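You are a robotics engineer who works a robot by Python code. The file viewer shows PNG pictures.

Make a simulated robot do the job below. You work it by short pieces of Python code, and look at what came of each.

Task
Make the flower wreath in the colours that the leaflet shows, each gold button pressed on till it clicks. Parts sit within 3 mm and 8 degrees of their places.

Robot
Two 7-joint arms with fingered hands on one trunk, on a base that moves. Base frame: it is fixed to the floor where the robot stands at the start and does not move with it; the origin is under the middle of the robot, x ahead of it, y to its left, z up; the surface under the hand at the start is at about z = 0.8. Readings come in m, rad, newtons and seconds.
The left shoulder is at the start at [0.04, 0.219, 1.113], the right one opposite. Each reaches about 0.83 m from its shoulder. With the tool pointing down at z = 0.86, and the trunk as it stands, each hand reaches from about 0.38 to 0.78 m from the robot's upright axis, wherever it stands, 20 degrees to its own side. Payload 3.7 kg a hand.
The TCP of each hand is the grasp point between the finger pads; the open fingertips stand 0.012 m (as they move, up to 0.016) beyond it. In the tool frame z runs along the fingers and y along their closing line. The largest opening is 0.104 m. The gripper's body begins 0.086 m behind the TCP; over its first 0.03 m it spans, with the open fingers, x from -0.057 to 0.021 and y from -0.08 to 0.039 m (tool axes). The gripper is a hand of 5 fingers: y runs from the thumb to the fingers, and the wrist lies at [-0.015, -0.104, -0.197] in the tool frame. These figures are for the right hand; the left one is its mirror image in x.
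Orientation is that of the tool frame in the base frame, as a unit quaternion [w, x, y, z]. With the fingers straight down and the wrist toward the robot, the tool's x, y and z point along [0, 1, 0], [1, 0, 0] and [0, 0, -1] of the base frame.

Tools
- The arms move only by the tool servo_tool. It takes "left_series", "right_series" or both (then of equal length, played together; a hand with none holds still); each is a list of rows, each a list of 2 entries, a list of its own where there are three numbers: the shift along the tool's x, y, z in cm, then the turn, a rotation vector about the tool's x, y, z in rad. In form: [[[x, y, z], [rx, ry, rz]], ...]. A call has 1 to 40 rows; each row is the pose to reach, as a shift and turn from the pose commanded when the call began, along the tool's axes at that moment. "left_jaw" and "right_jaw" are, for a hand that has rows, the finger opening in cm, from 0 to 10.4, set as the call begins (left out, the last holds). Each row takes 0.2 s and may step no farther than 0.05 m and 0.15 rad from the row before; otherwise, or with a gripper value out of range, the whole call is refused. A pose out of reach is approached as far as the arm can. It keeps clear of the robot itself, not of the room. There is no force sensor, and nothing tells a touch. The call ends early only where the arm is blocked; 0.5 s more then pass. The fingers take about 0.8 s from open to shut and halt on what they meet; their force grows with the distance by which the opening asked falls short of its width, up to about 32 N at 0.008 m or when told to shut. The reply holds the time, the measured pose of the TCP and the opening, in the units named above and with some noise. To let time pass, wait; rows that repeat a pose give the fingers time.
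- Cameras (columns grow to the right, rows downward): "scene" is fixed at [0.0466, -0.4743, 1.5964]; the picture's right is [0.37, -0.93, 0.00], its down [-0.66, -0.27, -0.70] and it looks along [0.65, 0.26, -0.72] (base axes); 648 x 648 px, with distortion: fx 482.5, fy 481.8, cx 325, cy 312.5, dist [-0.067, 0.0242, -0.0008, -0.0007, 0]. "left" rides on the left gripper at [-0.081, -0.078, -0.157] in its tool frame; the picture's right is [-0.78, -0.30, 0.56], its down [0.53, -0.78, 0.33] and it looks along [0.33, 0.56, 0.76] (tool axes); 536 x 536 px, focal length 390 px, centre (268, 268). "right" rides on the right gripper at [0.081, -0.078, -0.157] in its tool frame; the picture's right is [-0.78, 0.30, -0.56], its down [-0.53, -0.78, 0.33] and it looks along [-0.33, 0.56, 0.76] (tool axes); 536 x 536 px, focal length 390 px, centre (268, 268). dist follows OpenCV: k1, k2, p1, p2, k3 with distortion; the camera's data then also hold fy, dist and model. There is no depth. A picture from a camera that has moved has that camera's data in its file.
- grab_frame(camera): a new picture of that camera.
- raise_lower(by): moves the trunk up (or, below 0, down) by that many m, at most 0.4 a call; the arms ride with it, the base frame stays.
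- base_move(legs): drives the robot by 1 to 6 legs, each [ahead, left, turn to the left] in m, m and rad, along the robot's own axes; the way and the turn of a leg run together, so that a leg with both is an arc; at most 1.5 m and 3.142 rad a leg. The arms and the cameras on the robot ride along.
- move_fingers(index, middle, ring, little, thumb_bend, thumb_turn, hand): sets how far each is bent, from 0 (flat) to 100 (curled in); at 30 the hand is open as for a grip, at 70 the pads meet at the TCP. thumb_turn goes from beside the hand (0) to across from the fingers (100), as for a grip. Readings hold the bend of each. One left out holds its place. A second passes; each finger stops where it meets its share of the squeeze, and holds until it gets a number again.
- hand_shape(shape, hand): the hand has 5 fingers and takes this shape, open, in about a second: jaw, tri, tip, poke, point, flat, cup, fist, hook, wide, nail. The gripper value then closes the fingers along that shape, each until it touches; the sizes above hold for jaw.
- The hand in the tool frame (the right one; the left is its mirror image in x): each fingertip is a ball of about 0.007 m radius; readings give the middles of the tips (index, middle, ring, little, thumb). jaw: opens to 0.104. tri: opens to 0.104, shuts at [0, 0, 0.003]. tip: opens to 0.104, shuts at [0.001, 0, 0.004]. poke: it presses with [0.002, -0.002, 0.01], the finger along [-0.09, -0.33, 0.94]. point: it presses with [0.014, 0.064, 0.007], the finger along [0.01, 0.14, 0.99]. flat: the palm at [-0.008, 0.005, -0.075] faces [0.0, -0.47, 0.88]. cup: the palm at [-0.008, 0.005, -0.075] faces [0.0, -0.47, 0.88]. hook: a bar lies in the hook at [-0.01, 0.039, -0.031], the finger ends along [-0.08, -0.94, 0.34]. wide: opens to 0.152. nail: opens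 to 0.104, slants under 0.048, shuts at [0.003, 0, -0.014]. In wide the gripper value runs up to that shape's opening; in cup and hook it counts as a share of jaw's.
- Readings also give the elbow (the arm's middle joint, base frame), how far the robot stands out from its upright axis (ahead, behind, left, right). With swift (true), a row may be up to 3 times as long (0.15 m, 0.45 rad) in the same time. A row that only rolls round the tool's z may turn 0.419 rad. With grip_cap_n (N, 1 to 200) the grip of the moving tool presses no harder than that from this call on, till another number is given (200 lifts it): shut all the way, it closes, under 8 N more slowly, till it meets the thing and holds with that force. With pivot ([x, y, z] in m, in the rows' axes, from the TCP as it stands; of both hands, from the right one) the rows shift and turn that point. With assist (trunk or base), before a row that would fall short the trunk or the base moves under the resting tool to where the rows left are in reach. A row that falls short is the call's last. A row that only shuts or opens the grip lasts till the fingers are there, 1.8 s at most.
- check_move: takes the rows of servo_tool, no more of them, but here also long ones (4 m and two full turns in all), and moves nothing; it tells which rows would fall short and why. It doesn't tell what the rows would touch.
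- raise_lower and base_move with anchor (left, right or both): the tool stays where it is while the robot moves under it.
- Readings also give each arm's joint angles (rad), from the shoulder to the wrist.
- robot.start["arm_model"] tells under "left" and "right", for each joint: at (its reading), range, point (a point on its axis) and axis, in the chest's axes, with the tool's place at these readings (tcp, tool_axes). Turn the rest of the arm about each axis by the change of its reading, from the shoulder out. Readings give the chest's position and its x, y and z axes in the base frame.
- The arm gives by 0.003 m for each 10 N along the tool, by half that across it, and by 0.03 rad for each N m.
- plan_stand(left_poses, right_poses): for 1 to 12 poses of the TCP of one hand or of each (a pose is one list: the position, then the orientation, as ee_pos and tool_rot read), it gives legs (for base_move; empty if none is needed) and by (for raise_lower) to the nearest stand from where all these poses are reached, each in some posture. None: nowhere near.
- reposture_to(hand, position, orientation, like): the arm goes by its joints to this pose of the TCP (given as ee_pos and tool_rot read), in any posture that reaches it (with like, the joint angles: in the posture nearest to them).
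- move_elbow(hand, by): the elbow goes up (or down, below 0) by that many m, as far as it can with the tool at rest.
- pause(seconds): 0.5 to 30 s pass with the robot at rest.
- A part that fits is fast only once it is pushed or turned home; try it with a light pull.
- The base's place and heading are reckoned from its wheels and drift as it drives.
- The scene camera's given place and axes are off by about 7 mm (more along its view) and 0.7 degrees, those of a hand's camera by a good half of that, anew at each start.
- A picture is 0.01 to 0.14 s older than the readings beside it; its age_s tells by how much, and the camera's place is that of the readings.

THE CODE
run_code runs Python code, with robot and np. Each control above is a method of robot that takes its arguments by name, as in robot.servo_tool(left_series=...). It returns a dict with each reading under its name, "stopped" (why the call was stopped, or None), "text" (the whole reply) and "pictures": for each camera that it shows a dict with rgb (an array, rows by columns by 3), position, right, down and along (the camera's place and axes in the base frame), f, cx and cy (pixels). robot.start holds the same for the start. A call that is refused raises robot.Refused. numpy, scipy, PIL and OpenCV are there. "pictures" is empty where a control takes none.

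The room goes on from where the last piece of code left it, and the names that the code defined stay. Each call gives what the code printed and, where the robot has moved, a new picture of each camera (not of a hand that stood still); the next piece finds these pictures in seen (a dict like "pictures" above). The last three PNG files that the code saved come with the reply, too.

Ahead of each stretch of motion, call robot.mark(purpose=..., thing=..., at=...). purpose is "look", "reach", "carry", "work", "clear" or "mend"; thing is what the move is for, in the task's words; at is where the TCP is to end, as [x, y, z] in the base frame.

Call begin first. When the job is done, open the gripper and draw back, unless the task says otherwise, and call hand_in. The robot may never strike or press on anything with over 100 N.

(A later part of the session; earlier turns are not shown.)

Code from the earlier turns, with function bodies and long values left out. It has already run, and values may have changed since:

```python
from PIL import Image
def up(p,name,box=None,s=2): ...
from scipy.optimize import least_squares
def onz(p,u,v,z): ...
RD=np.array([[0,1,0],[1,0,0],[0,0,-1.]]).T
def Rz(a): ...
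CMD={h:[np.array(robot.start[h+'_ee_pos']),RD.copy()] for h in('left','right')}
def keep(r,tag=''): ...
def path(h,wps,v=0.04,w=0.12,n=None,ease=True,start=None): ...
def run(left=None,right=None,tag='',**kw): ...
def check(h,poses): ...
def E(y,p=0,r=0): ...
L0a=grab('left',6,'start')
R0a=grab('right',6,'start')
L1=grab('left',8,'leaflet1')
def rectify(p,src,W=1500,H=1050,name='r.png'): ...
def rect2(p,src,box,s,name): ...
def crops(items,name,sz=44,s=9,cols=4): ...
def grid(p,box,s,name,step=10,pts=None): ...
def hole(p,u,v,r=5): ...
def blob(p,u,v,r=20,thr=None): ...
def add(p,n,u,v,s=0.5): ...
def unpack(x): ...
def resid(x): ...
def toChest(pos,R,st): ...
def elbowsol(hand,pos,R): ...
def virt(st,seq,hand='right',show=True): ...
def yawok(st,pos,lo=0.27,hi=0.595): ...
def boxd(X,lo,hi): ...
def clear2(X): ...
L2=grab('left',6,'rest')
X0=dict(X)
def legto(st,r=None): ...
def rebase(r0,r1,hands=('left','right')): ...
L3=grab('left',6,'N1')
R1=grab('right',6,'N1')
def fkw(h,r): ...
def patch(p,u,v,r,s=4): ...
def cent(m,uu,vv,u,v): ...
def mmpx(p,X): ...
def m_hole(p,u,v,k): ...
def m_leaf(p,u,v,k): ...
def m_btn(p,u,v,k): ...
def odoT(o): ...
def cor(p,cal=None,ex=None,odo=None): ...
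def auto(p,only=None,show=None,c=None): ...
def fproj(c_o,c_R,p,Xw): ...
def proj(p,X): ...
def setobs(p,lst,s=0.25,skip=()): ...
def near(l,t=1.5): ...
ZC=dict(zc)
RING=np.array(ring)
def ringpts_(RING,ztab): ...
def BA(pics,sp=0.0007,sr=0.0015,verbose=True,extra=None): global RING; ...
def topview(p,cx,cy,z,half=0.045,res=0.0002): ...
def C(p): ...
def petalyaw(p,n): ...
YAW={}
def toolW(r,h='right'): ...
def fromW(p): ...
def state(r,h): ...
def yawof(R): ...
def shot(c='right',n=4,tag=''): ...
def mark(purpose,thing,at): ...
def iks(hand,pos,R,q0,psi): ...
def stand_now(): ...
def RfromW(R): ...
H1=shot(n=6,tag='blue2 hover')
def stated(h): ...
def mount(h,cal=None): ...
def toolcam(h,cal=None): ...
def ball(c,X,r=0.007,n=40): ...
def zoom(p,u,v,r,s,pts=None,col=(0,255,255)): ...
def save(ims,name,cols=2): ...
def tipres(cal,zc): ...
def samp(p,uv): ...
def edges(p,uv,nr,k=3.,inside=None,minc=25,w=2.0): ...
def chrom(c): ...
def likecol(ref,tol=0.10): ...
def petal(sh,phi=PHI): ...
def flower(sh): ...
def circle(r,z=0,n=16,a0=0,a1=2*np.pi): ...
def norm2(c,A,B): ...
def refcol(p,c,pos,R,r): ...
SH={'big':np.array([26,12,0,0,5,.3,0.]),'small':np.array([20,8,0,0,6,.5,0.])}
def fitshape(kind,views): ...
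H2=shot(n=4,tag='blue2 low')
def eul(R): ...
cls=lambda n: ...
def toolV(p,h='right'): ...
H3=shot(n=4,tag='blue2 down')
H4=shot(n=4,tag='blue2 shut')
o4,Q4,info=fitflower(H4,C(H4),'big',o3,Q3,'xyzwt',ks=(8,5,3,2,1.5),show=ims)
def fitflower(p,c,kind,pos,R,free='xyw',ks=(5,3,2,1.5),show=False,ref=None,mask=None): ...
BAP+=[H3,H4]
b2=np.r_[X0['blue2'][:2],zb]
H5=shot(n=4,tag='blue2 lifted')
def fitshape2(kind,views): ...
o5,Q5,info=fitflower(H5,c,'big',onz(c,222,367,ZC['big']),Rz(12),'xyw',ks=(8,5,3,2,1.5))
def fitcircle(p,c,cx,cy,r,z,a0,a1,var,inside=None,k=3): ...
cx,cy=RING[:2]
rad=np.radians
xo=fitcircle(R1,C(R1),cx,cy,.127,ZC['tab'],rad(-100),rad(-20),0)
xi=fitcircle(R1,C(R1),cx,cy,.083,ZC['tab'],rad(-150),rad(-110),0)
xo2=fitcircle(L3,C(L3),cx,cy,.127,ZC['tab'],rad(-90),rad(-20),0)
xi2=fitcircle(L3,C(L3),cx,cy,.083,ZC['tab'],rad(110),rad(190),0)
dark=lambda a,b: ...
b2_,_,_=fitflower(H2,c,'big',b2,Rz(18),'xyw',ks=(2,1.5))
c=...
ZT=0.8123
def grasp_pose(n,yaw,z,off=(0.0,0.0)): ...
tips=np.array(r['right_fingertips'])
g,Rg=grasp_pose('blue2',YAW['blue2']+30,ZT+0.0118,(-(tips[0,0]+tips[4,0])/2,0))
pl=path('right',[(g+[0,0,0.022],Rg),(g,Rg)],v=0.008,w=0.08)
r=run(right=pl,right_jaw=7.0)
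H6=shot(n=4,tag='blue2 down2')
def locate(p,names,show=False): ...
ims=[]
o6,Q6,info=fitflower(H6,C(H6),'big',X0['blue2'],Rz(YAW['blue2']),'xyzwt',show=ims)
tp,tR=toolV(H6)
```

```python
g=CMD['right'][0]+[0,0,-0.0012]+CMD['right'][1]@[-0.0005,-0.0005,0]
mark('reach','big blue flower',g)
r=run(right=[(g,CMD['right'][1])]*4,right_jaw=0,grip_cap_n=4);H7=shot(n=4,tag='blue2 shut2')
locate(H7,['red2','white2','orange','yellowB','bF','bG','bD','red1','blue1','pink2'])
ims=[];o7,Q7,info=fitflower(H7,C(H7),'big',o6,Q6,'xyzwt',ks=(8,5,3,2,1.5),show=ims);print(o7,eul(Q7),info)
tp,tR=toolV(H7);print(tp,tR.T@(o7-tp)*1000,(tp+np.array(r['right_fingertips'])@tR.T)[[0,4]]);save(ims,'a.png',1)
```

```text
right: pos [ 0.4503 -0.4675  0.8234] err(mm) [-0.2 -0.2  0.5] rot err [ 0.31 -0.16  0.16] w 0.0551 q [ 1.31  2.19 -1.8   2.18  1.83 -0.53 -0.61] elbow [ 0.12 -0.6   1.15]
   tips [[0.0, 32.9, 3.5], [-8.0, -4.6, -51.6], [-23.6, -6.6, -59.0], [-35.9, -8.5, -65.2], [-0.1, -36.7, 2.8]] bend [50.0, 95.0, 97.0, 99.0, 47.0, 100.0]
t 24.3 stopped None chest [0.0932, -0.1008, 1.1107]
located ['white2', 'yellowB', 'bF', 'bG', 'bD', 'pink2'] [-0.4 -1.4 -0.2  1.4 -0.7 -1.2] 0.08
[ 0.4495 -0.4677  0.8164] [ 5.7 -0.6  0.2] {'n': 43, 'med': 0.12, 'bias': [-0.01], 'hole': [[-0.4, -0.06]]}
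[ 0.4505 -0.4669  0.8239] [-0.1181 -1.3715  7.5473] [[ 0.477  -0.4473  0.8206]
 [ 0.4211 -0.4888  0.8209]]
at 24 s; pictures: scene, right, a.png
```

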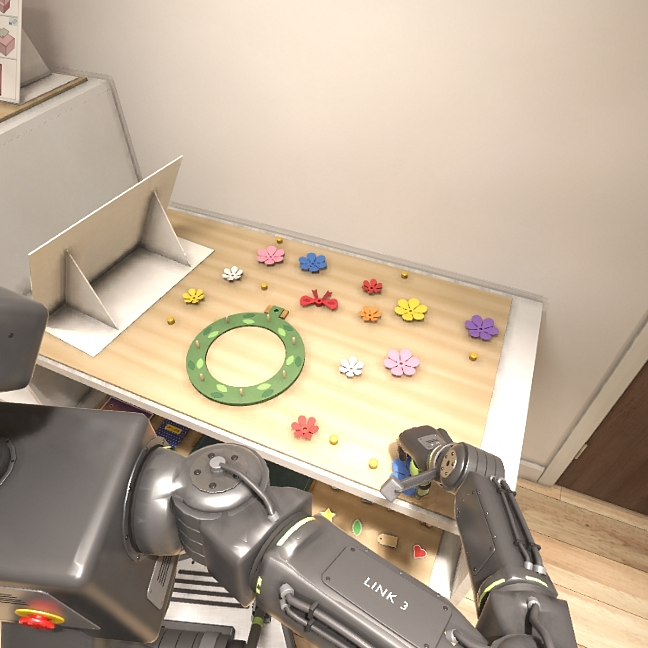

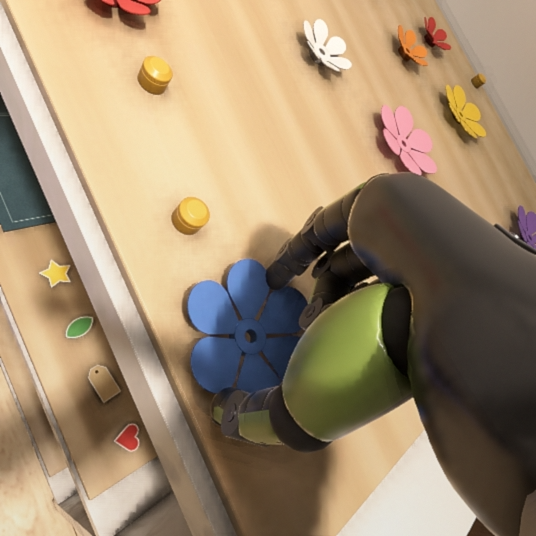

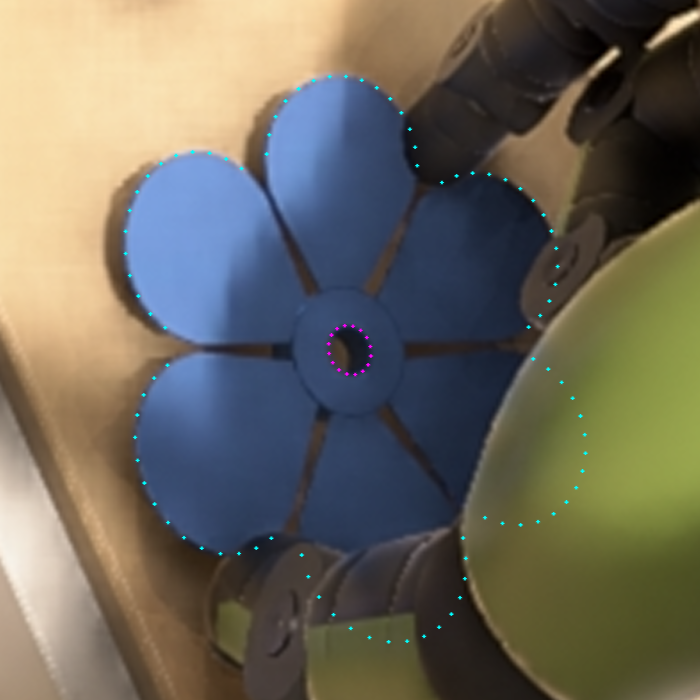

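```python
def inhand(p,kind,o,Q,show=False,ks=(5,3,2,1.5),**k):
    """pose of the held flower in the tool frame"""
    return fitflower(p,toolcam('right'),kind,o,Q,'xyzwt',ks=ks,show=show,**k)
oh,Qh=tR.T@(o7-tp),tR.T@Q7
g=CMD['right'][0]+[0,0,0.03]
mark('carry','big blue flower',g)
r=run(right=path('right',[(g,None)],v=0.008));H8=shot(n=4,tag='blue2 lifted2')
ims=[];oh2,Qh2,info=inhand(H8,'big',oh,Qh,ims,ks=(8,5,3,2,1.5));print(oh*1000,oh2*1000,eul(RD@Qh),eul(RD@Qh2),info);save(ims,'a.png',1)
```

```text
right: pos [ 0.4512 -0.4685  0.8538] err(mm) [ 0.7 -1.2  0.9] rot err [ 0.31 -0.16  0.16] w 0.022 q [ 1.31  2.23 -1.7   2.21  1.88 -0.62 -0.6 ] elbow [ 0.11 -0.6   1.16]
   tips [[0.7, 18.1, 3.4], [-7.9, -4.4, -47.3], [-26.0, -6.8, -55.2], [-37.1, -9.5, -61.5], [-0.3, -19.3, 2.5]] bend [61.0, 93.0, 95.0, 96.0, 60.0, 100.0]
t 25.8 stopped None chest [0.0932, -0.1008, 1.1107]
[-0.1181 -1.3715  7.5473] [-2.3175  2.9973  7.6128] [-30.9  -0.4  -0. ] [-26.5  -7.8   4.7] {'n': 12, 'med': 0.37, 'bias': [-0.53], 'hole': [None]}
at 26 s; pictures: scene, right, a.png
```

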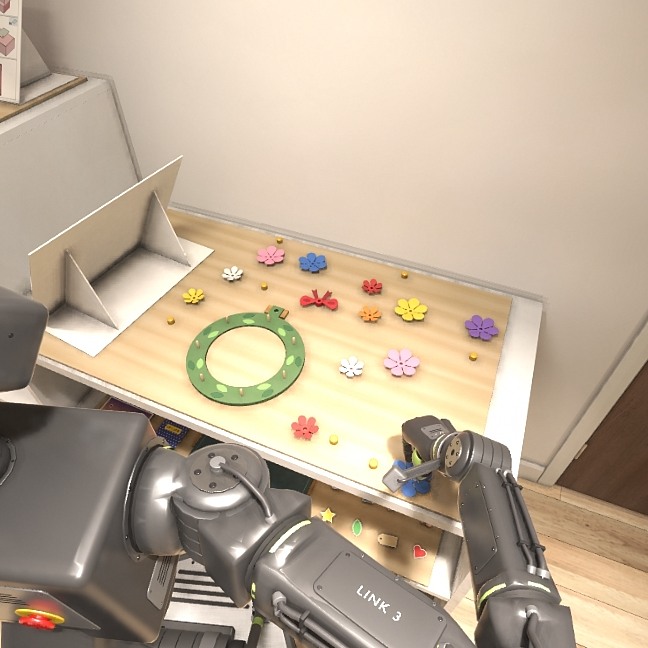

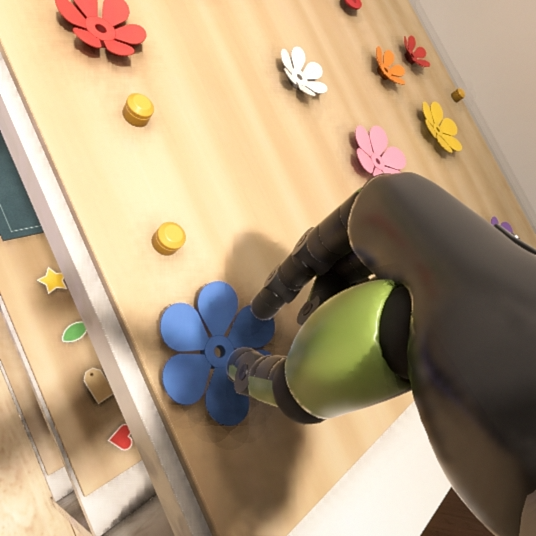

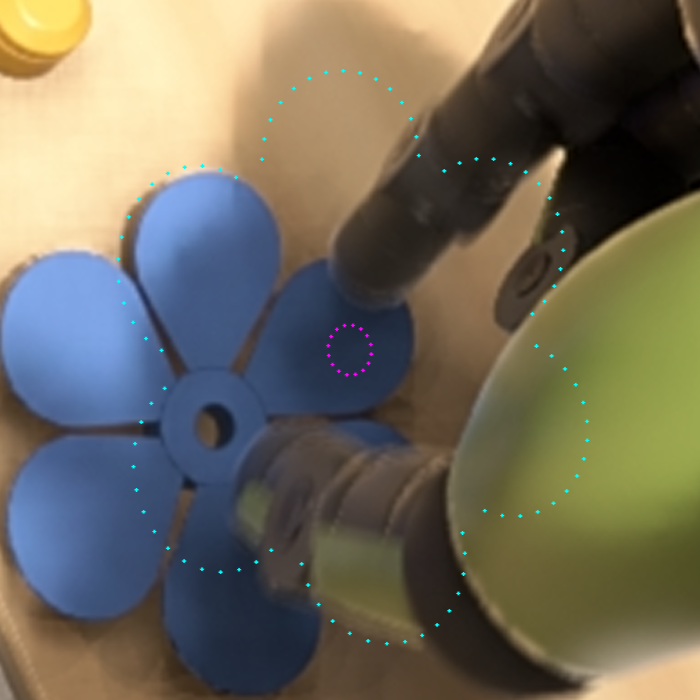

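```python
FIX=['red2','white2','orange','yellowB','bF','bG','bD','red1','blue1','pink2']
locate(H8,FIX);c=C(H8)
o8,Q8,info=fitflower(H8,c,'big',onz(c,218,351,ZC['big']),Rz(7),'xyw',ks=(8,5,3,2,1.5));print(o8,eul(Q8),info)
X0['blue2']=o8.copy();YAW['blue2']=eul(Q8)[0]
g,Rg=grasp_pose('blue2',YAW['blue2']+30,ZT+0.0085,(0,0.001))
mark('mend','big blue flower',g)
pl=path('right',[(g+[0,0,0.03],Rg),(g,Rg)],v=0.007,w=0.08);pl=[pl[0]]*2+pl;print(len(pl))
r=run(right=pl,right_jaw=7.0,grip_cap_n=10);H9=shot(n=4,tag='blue2 down3')
locate(H9,FIX)
ims=[];o9,Q9,info=fitflower(H9,C(H9),'big',X0['blue2'],Rz(YAW['blue2']),'xyzwt',show=ims);print(o9,eul(Q9),info)
tp,tR=toolV(H9);print(tp,tR.T@(o9-tp)*1000,(tp+np.array(r['right_fingertips'])@tR.T)[[0,4]]);save(ims,'a.png',1)
```

```text
located ['red2', 'white2', 'orange', 'yellowB', 'bF', 'bG', 'bD', 'pink2'] [-0.6  1.4 -0.9  0.2 -0.6 -0.5] 0.09
[ 0.4465 -0.4695  0.8174] [6.5 0.  0. ] {'n': 69, 'med': 0.11, 'bias': [-0.02], 'hole': [[-0.16, 0.12]]}
8
right: pos [ 0.4482 -0.4703  0.8207] err(mm) [ 0.9 -1.4 -0.1] rot err [ 0.31 -0.16 -0.04] w 0.0674 q [ 1.31  2.19 -1.81  2.18  1.84 -0.53 -0.64] elbow [ 0.12 -0.6   1.15]
   tips [[0.2, 42.3, 4.1], [-8.4, -2.7, -46.9], [-26.0, -6.8, -55.2], [-37.1, -9.5, -61.5], [-0.2, -43.3, 3.1]] bend [43.0, 93.0, 95.0, 96.0, 44.0, 100.0]
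t 28.1 stopped None chest [0.0932, -0.1008, 1.1107]
located ['white2', 'bF', 'bG', 'bD', 'pink2'] [-0.8 -0.2 -0.8  0.8 -0.6 -0.7] 0.08
[ 0.4471 -0.4695  0.8163] [ 6.7 -0.3  0.2] {'n': 51, 'med': 0.11, 'bias': [0.18], 'hole': [[-0.09, -0.02]]}
[ 0.4474 -0.4686  0.8217] [-0.6057 -0.81    5.3836] [[ 0.4813 -0.4432  0.8178]
 [ 0.4128 -0.4945  0.8184]]
at 28 s; pictures: scene, right, a.png
```

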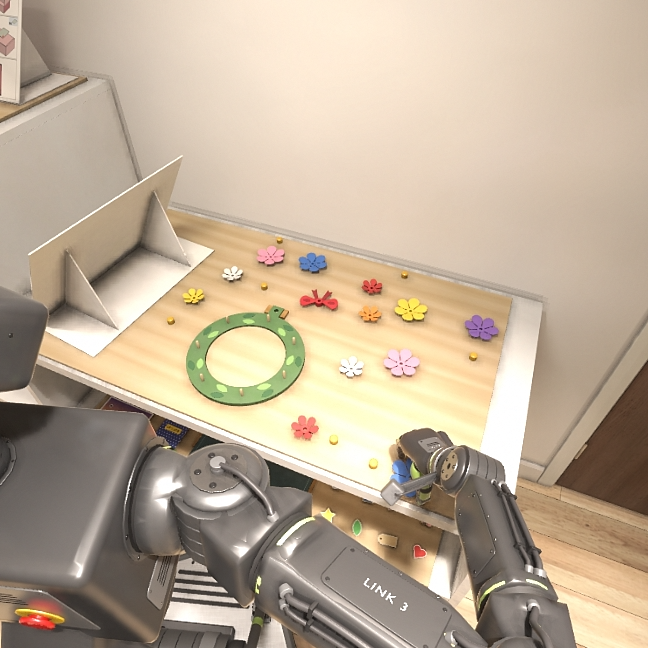

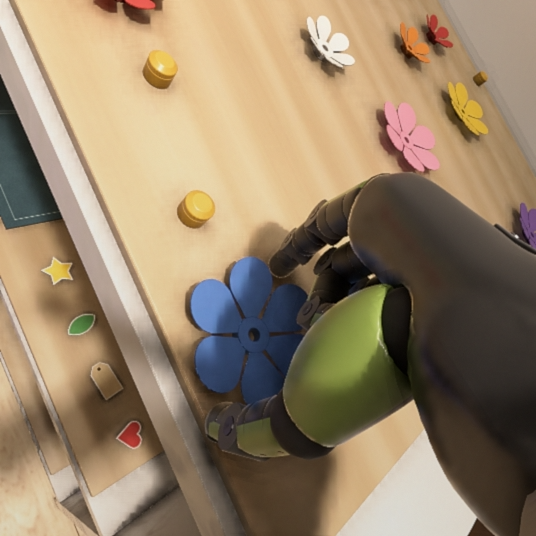

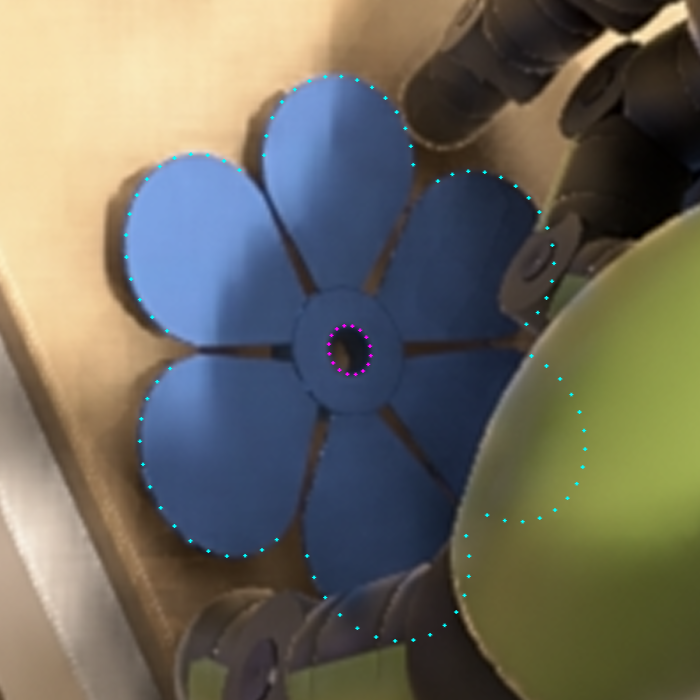

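```python
g=CMD['right'][0]+[0,0,-0.0025]
mark('mend','big blue flower',g)
r=run(right=[(g,CMD['right'][1])]);H10=shot(n=4,tag='blue2 down4')
locate(H10,FIX)
ims=[];o10,Q10,info=fitflower(H10,C(H10),'big',X0['blue2'],Rz(YAW['blue2']),'xyzwt',show=ims);print(o10,eul(Q10),info)
tp,tR=toolV(H10);print(tp,tR.T@(o10-tp)*1000,(tp+np.array(r['right_fingertips'])@tR.T)[[0,4]])
ims=[]
for p in(H9,H10):
    tips=np.array(p['r']['right_fingertips']);cc=toolcam('right')
    for i in(0,4): ims.append(zoom(p,*proj(cc,np.array(H9['r']['right_fingertips'])[i])[0],40,9,np.vstack([ball(cc,tips[j]) for j in(0,4)])))
save(ims,'a.png',2)
```

```text
right: pos [ 0.4477 -0.4697  0.8192] err(mm) [ 0.4 -0.8  0.9] rot err [ 0.31 -0.16 -0.04] w 0.0674 q [ 1.31  2.2  -1.81  2.18  1.84 -0.53 -0.63] elbow [ 0.12 -0.6   1.15]
   tips [[0.2, 42.3, 4.1], [-8.4, -2.7, -46.9], [-26.0, -6.8, -55.2], [-37.1, -9.5, -61.5], [0.3, -43.4, 2.5]] bend [43.0, 93.0, 95.0, 96.0, 43.0, 100.0]
t 28.8 stopped None chest [0.093, -0.1011, 1.1085]
located ['white2', 'yellowB', 'bF', 'bG', 'bD', 'pink2'] [-0.  -0.4 -0.1  1.2 -0.2 -1.4] 0.09
[ 0.4472 -0.4696  0.8162] [ 6.6 -0.5  0.5] {'n': 53, 'med': 0.11, 'bias': [0.2], 'hole': [[-0.16, -0.03]]}
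[ 0.4476 -0.4685  0.8208] [-0.5853 -1.0004  4.5631] [[ 0.4815 -0.4432  0.8168]
 [ 0.4126 -0.4941  0.8181]]
at 29 s; pictures: scene, a.png
```

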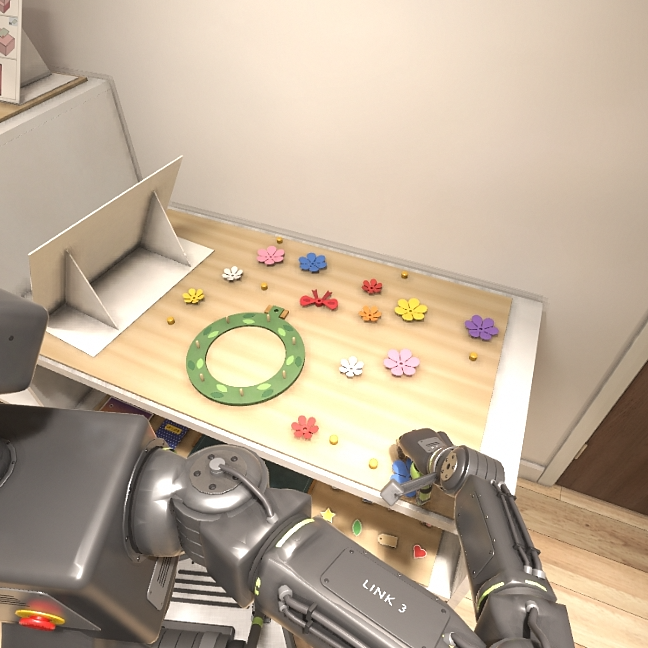

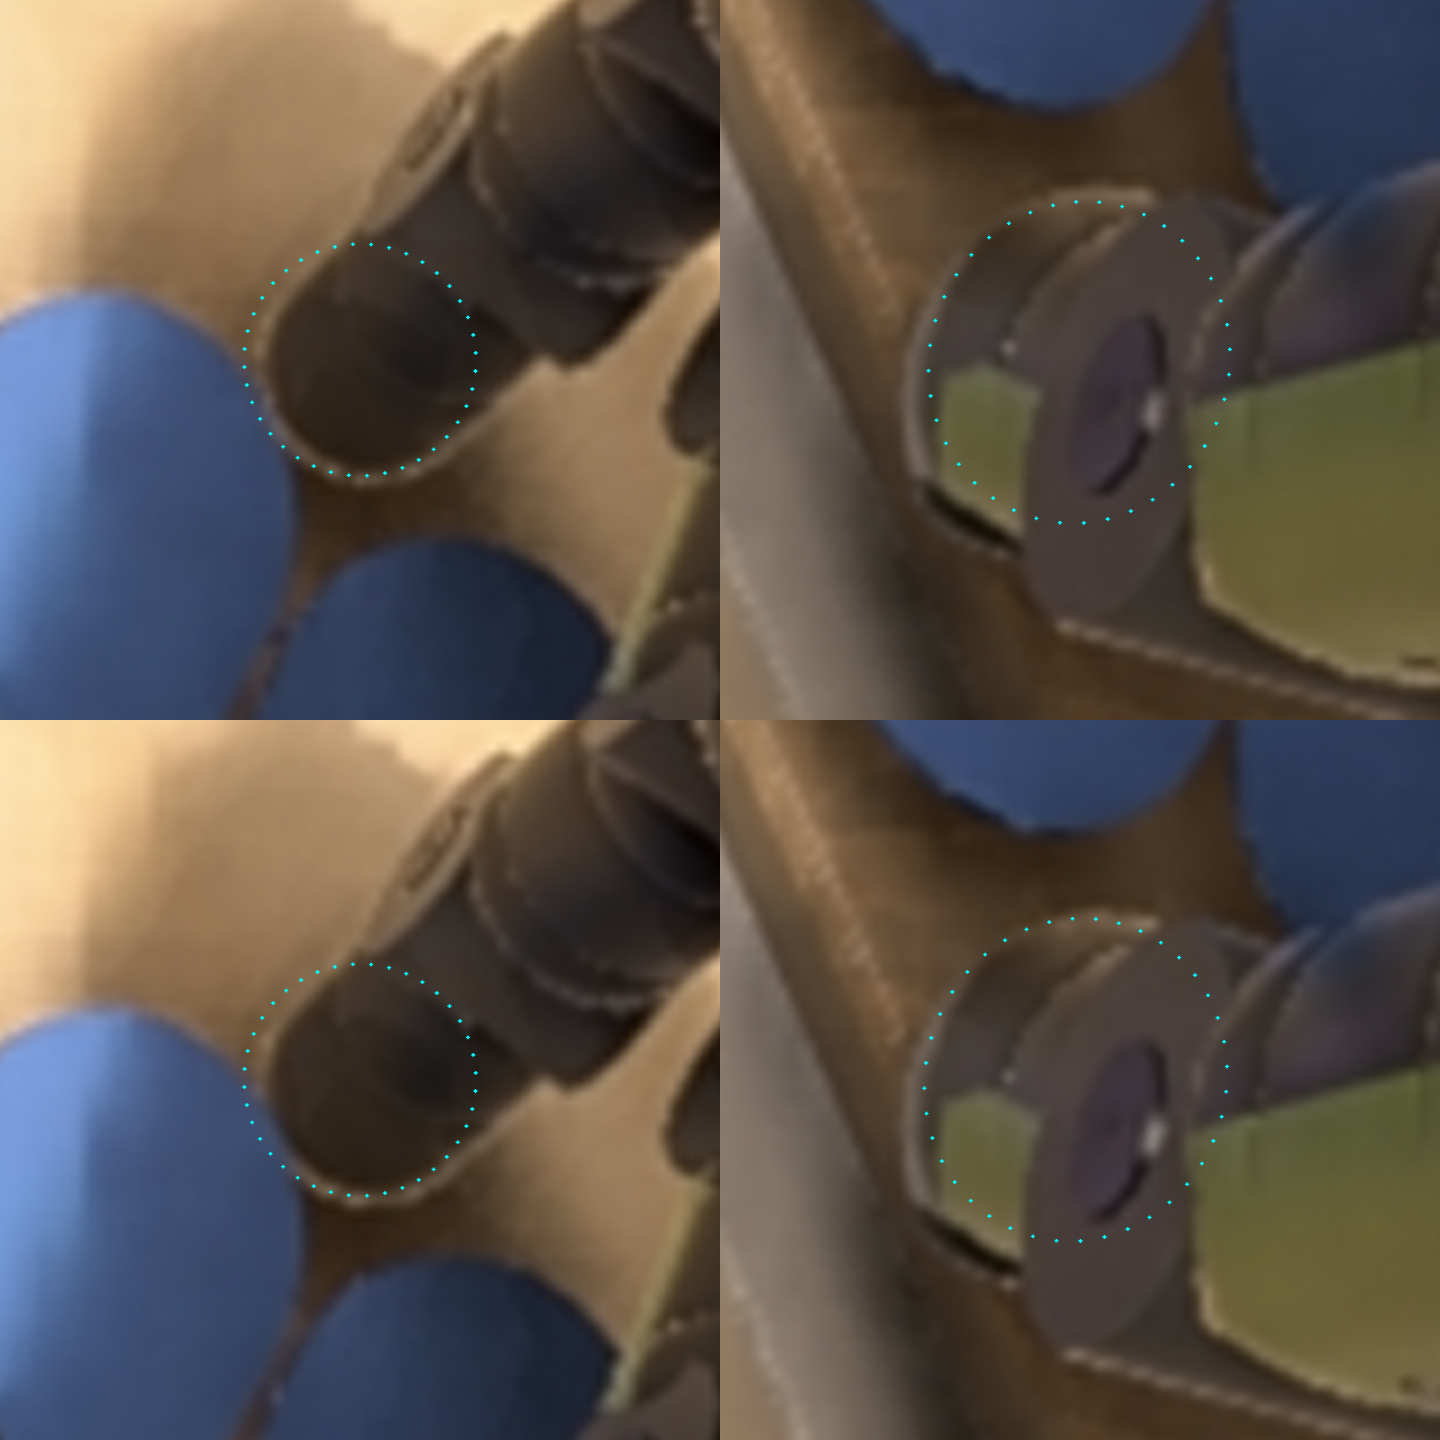

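```python
g=CMD['right'][0]+[0,0,0.002]
mark('reach','big blue flower',g)
r=run(right=[(g,CMD['right'][1])]*3,right_jaw=5.5,grip_cap_n=3);H11=shot(n=2,tag='blue2 shut3')
ims=[];oh,Qh,info=inhand(H11,'big',tR.T@(o10-tp),tR.T@Q10,ims,ks=(8,5,3,2,1.5));print(oh*1000,eul(RD@Qh),info)
locate(H11,FIX);tp,tR=toolV(H11);print(tp,tp+tR@oh);save(ims,'a.png',1)
```

```text
right: pos [ 0.4489 -0.4694  0.821 ] err(mm) [ 1.6 -0.5  0.7] rot err [ 0.26 -0.   -0.04] w 0.0572 q [ 1.31  2.2  -1.8   2.18  1.84 -0.53 -0.63] elbow [ 0.12 -0.6   1.15]
   tips [[-0.5, 33.7, 4.2], [-7.8, -3.2, -47.6], [-25.0, -7.4, -56.2], [-36.3, -8.0, -63.2], [-0.9, -38.0, 2.6]] bend [49.0, 94.0, 96.0, 97.0, 46.0, 100.0]
t 29.9 stopped None chest [0.0933, -0.1013, 1.1085]
[-0.4581 -1.3667  5.2997] [-30.8  -0.5   0.2] {'n': 51, 'med': 0.11, 'bias': [0.18], 'hole': [[-0.29, -0.14]]}
located ['white2', 'yellowB', 'bF', 'bG', 'bD', 'pink2'] [-0.   0.9  0.  -1.3 -0.3  0.3] 0.09
[ 0.448  -0.4684  0.8215] [ 0.4472 -0.4696  0.8162]
at 30 s; pictures: scene, right, a.png
```

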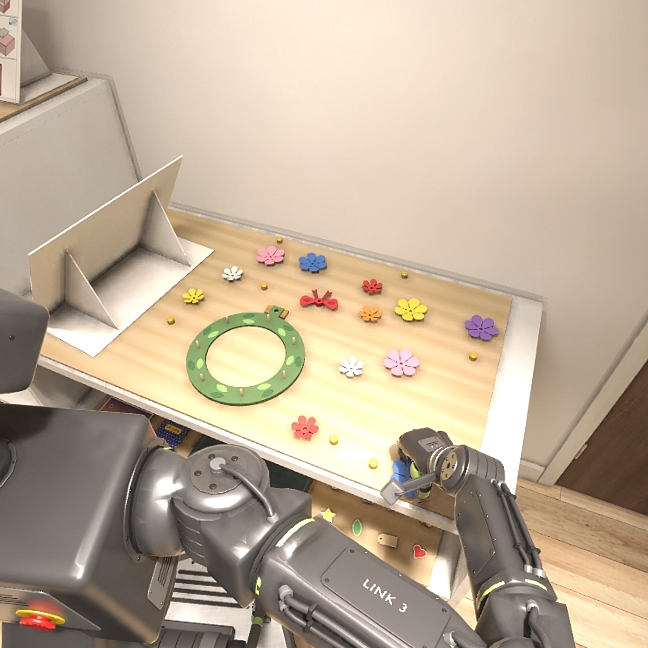

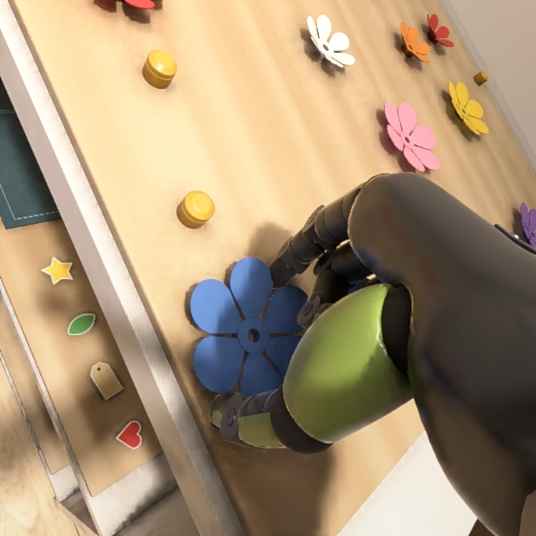

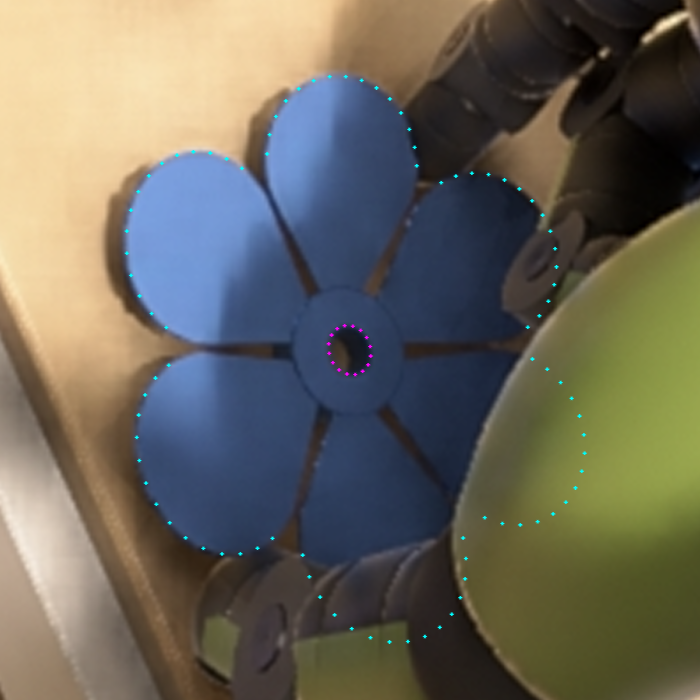

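```python
g=CMD['right'][0]+[0,0,0.012]
mark('carry','big blue flower',g)
r=run(right=path('right',[(g,None)],v=0.004));H12=shot(n=2,tag='blue2 lifted3')
ims=[];oh2,Qh2,info=inhand(H12,'big',oh,Qh,ims,ks=(8,5,3,2,1.5));print(oh*1000,oh2*1000,eul(RD@Qh),eul(RD@Qh2),info);save(ims,'a.png',1)
```

```text
right: pos [ 0.4472 -0.4688  0.8317] err(mm) [-0.1  0.1 -0.6] rot err [ 0.31 -0.16 -0.04] w 0.0552 q [ 1.31  2.22 -1.77  2.2   1.86 -0.57 -0.62] elbow [ 0.12 -0.6   1.15]
   tips [[-0.1, 32.4, 4.5], [-7.6, -4.6, -50.4], [-24.8, -6.9, -58.1], [-36.0, -7.8, -63.7], [-0.9, -38.0, 2.6]] bend [50.0, 95.0, 97.0, 98.0, 47.0, 100.0]
t 31.0 stopped None chest [0.0934, -0.1014, 1.1085]
[-0.4581 -1.3667  5.2997] [-0.4021 -1.8102  4.1843] [-30.8  -0.5   0.2] [-30.9  -0.8   0.3] {'n': 47, 'med': 0.12, 'bias': [0.12], 'hole': [[-0.48, -0.02]]}
at 31 s; pictures: scene, right, a.png
```

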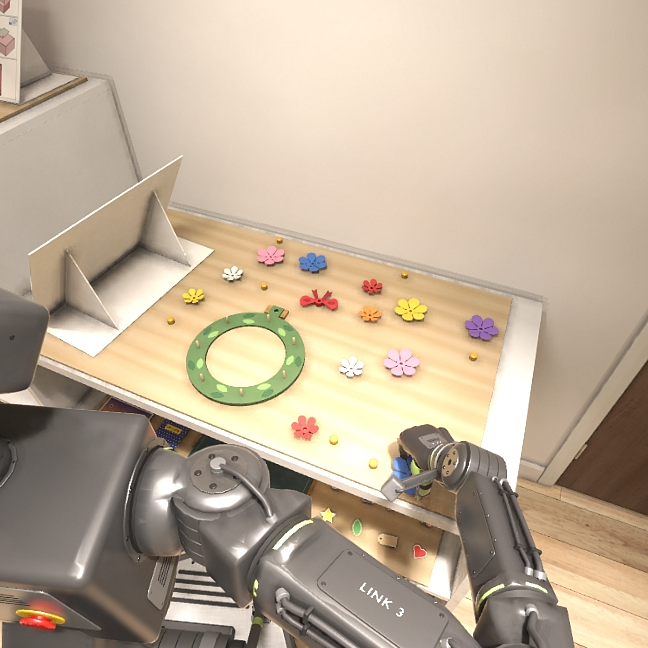

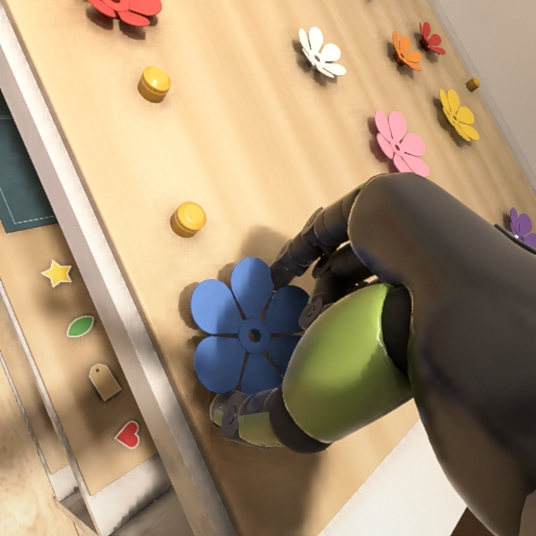

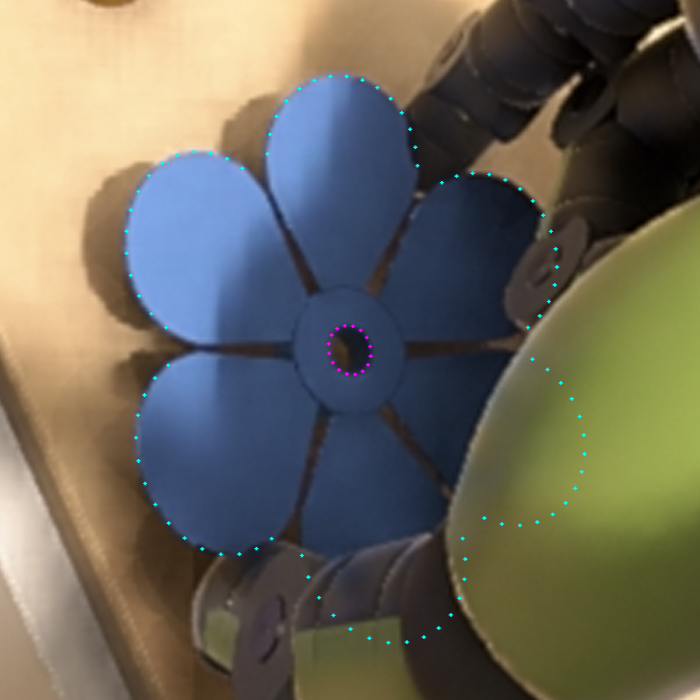

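```python
RYAW=np.degrees(RING[2]);Rp=E(RYAW+30.9)
pk=X0['pt4'];hv=np.r_[pk[:2],0.866]+Rp@[-0.045,0,0]
pl=path('right',[([0.452,-0.44,0.862],CMD['right'][1]),([0.485,-0.30,0.872],E(34)),(hv,Rp)],v=0.035)
r=check('right',pl)
if 'every row' in r['text']:
    mark('carry','big blue flower',hv)
    r=run(right=pl);H13=shot(n=4,tag='blue2 at peg');L4=shot('left',4,'blue2 at peg')
    ims=[];oh3,Qh3,info=inhand(H13,'big',oh2,Qh2,ims,ks=(8,5,3,2,1.5));print(oh3*1000,eul(RD@Qh3),info);up(H13,'a.png',None,2.5);up(L4,'b.png',(250,20,536,260),5)
```

```text
every row is in reach
right fingertips at the last pose, as now bent (base frame): [[0.544, -0.142, 0.862], [0.516, -0.167, 0.916], [0.521, -0.183, 0.924], [0.526, -0.193, 0.93], [0.482, -0.177, 0.863]]
right: pos [ 0.5135 -0.1599  0.8662] err(mm) [-0.7 -2.   0.2] rot err [0.06 0.1  0.15] w 0.0551 q [ 1.29  1.12 -1.48  2.43  0.78 -1.28  1.18] elbow [ 0.42 -0.52  1.07]
   tips [[-0.1, 32.4, 4.5], [-8.1, -3.8, -49.5], [-25.0, -6.6, -57.1], [-36.2, -8.5, -63.0], [-0.9, -38.0, 2.6]] bend [50.0, 94.0, 96.0, 97.0, 47.0, 100.0]
t 34.1 stopped None chest [0.0943, -0.0995, 1.1108]
[-0.5943 -1.501   4.2296] [-30.9  -1.   -0.5] {'n': 44, 'med': 0.19, 'bias': [0.13], 'hole': [[-0.07, -0.22]]}
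at 34 s; pictures: scene, right, a.png, b.png
```

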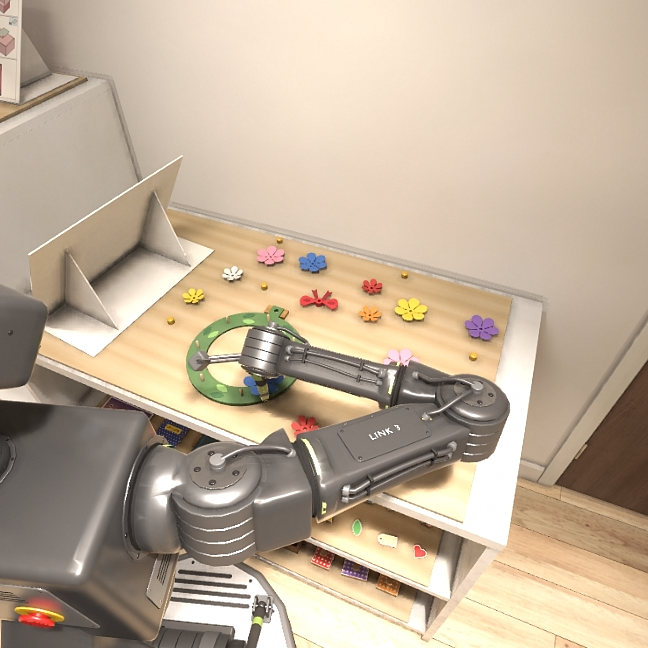

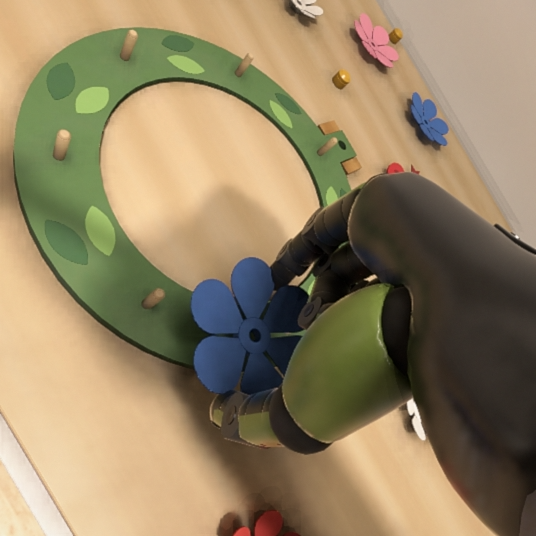

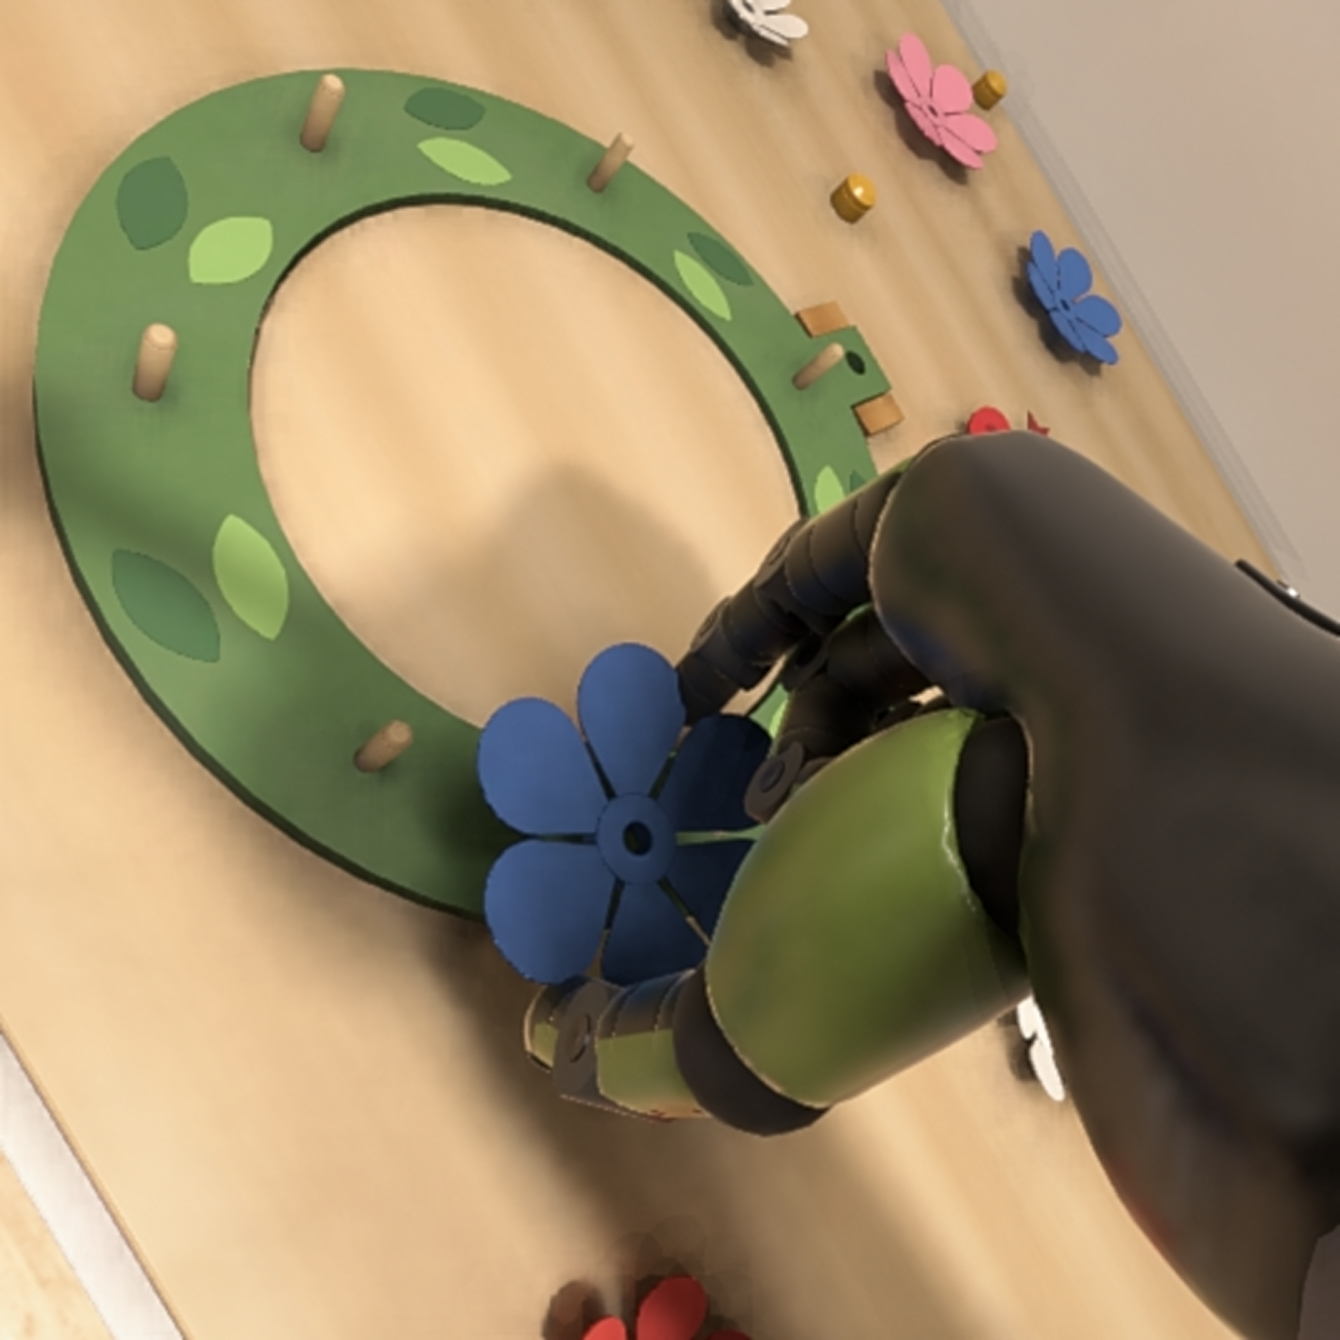

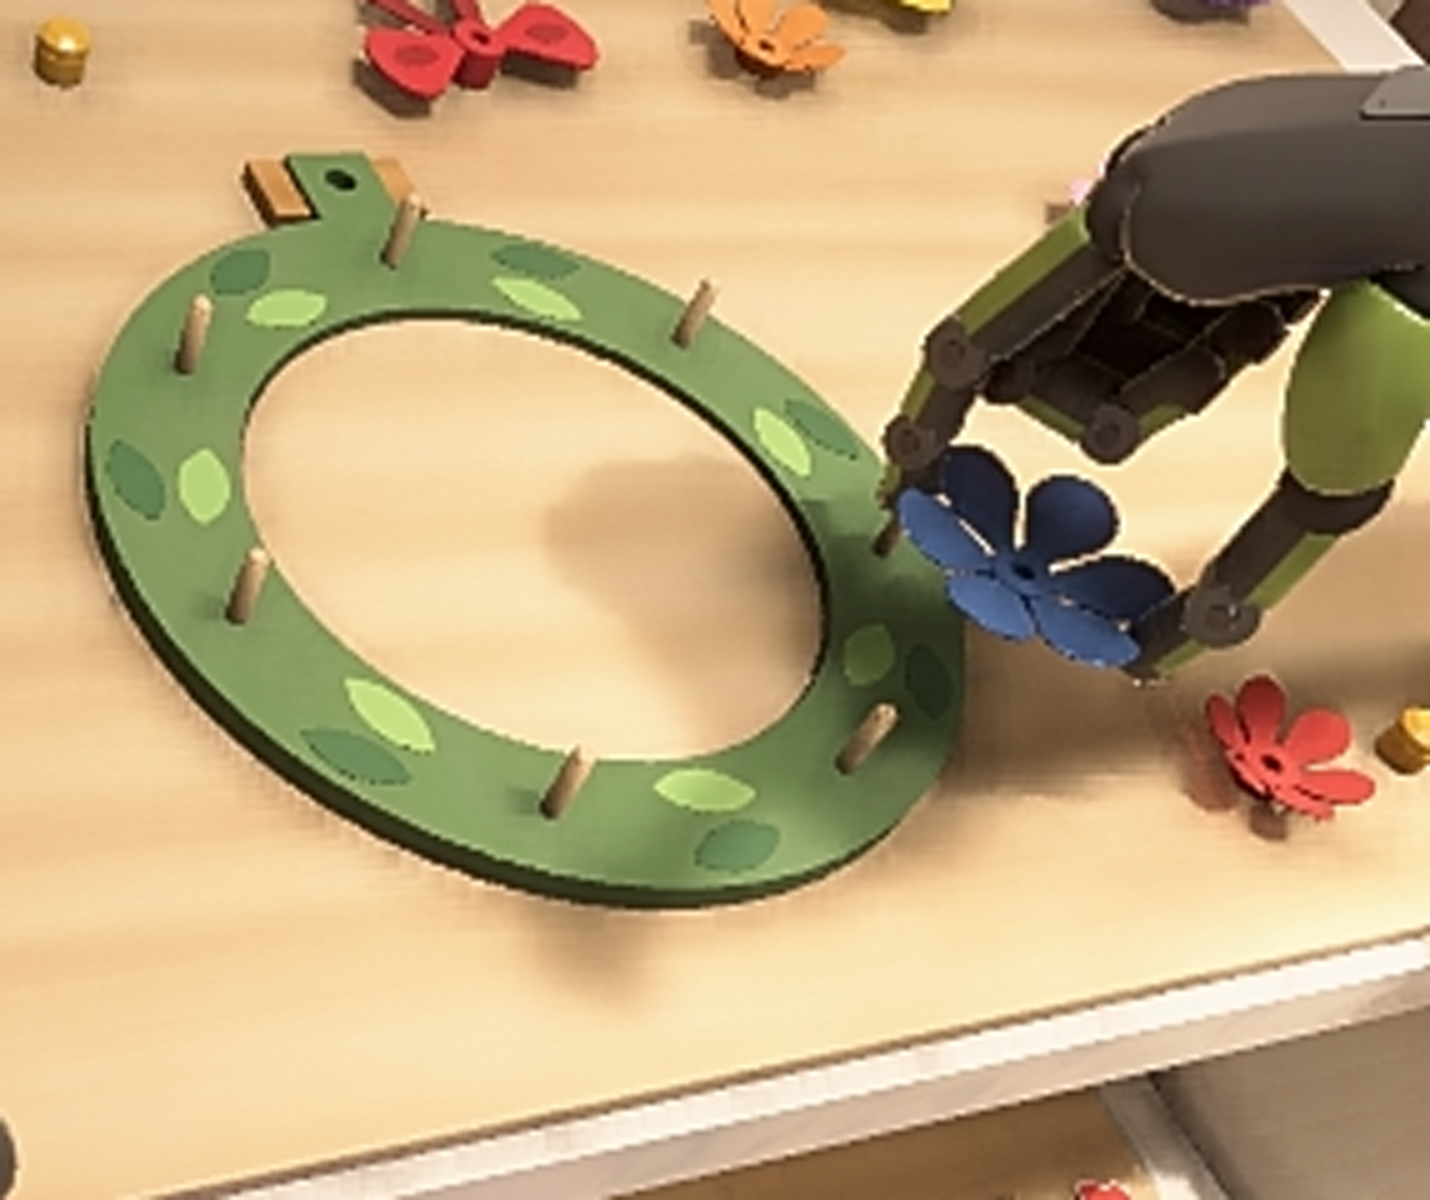

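```python
def leafpts(lp,n=9):
    r,al,ori,a,b,pw=lp;out=[]
    for d in(0,0.004):
        s=np.r_[np.linspace(-.85,.85,n)+d,np.linspace(.85,-.85,n)-d];sg=np.r_[-np.ones(n),np.ones(n)]
        P_=np.c_[a*s,sg*b*(1-s*s)**pw,0*s]/1000@Rz(ori).T+[r/1000,0,0];out.append(P_@Rz(al).T)
    return out
RZ7=np.array([Rz(360/7*i) for i in range(7)])
rep7=lambda a:np.einsum('kij,nj->kni',RZ7,a).reshape(-1,3)
RM=dict(light=np.array([95.9,25.7,75,13.5,6.5,1.]),dark=np.array([113.5,25.7,105,13.5,6.5,1.]),ro=124.6,ri=84.6,rp=104.8,ap=0.,pr=3.,ph=20.,pc=1.)
ZR=ZC['tab'];RC=np.array([RING[0],RING[1],ZR]);RYAW=np.degrees(RING[2])
tv=topview(C(H13),*RC,0.13,0.0002);Image.fromarray(tv).save('a.png')
c=C(H13);save([zoom(H13,*proj(c,X0['pt%d'%i]-[0,0,.009])[0],22,15,proj(c,np.array([X0['pt%d'%i],X0['pt%d'%i]-[0,0,.019]]))) for i in(2,3,4,1)],'b.png')
```

```text
at 34 s; pictures: a.png, b.png
```

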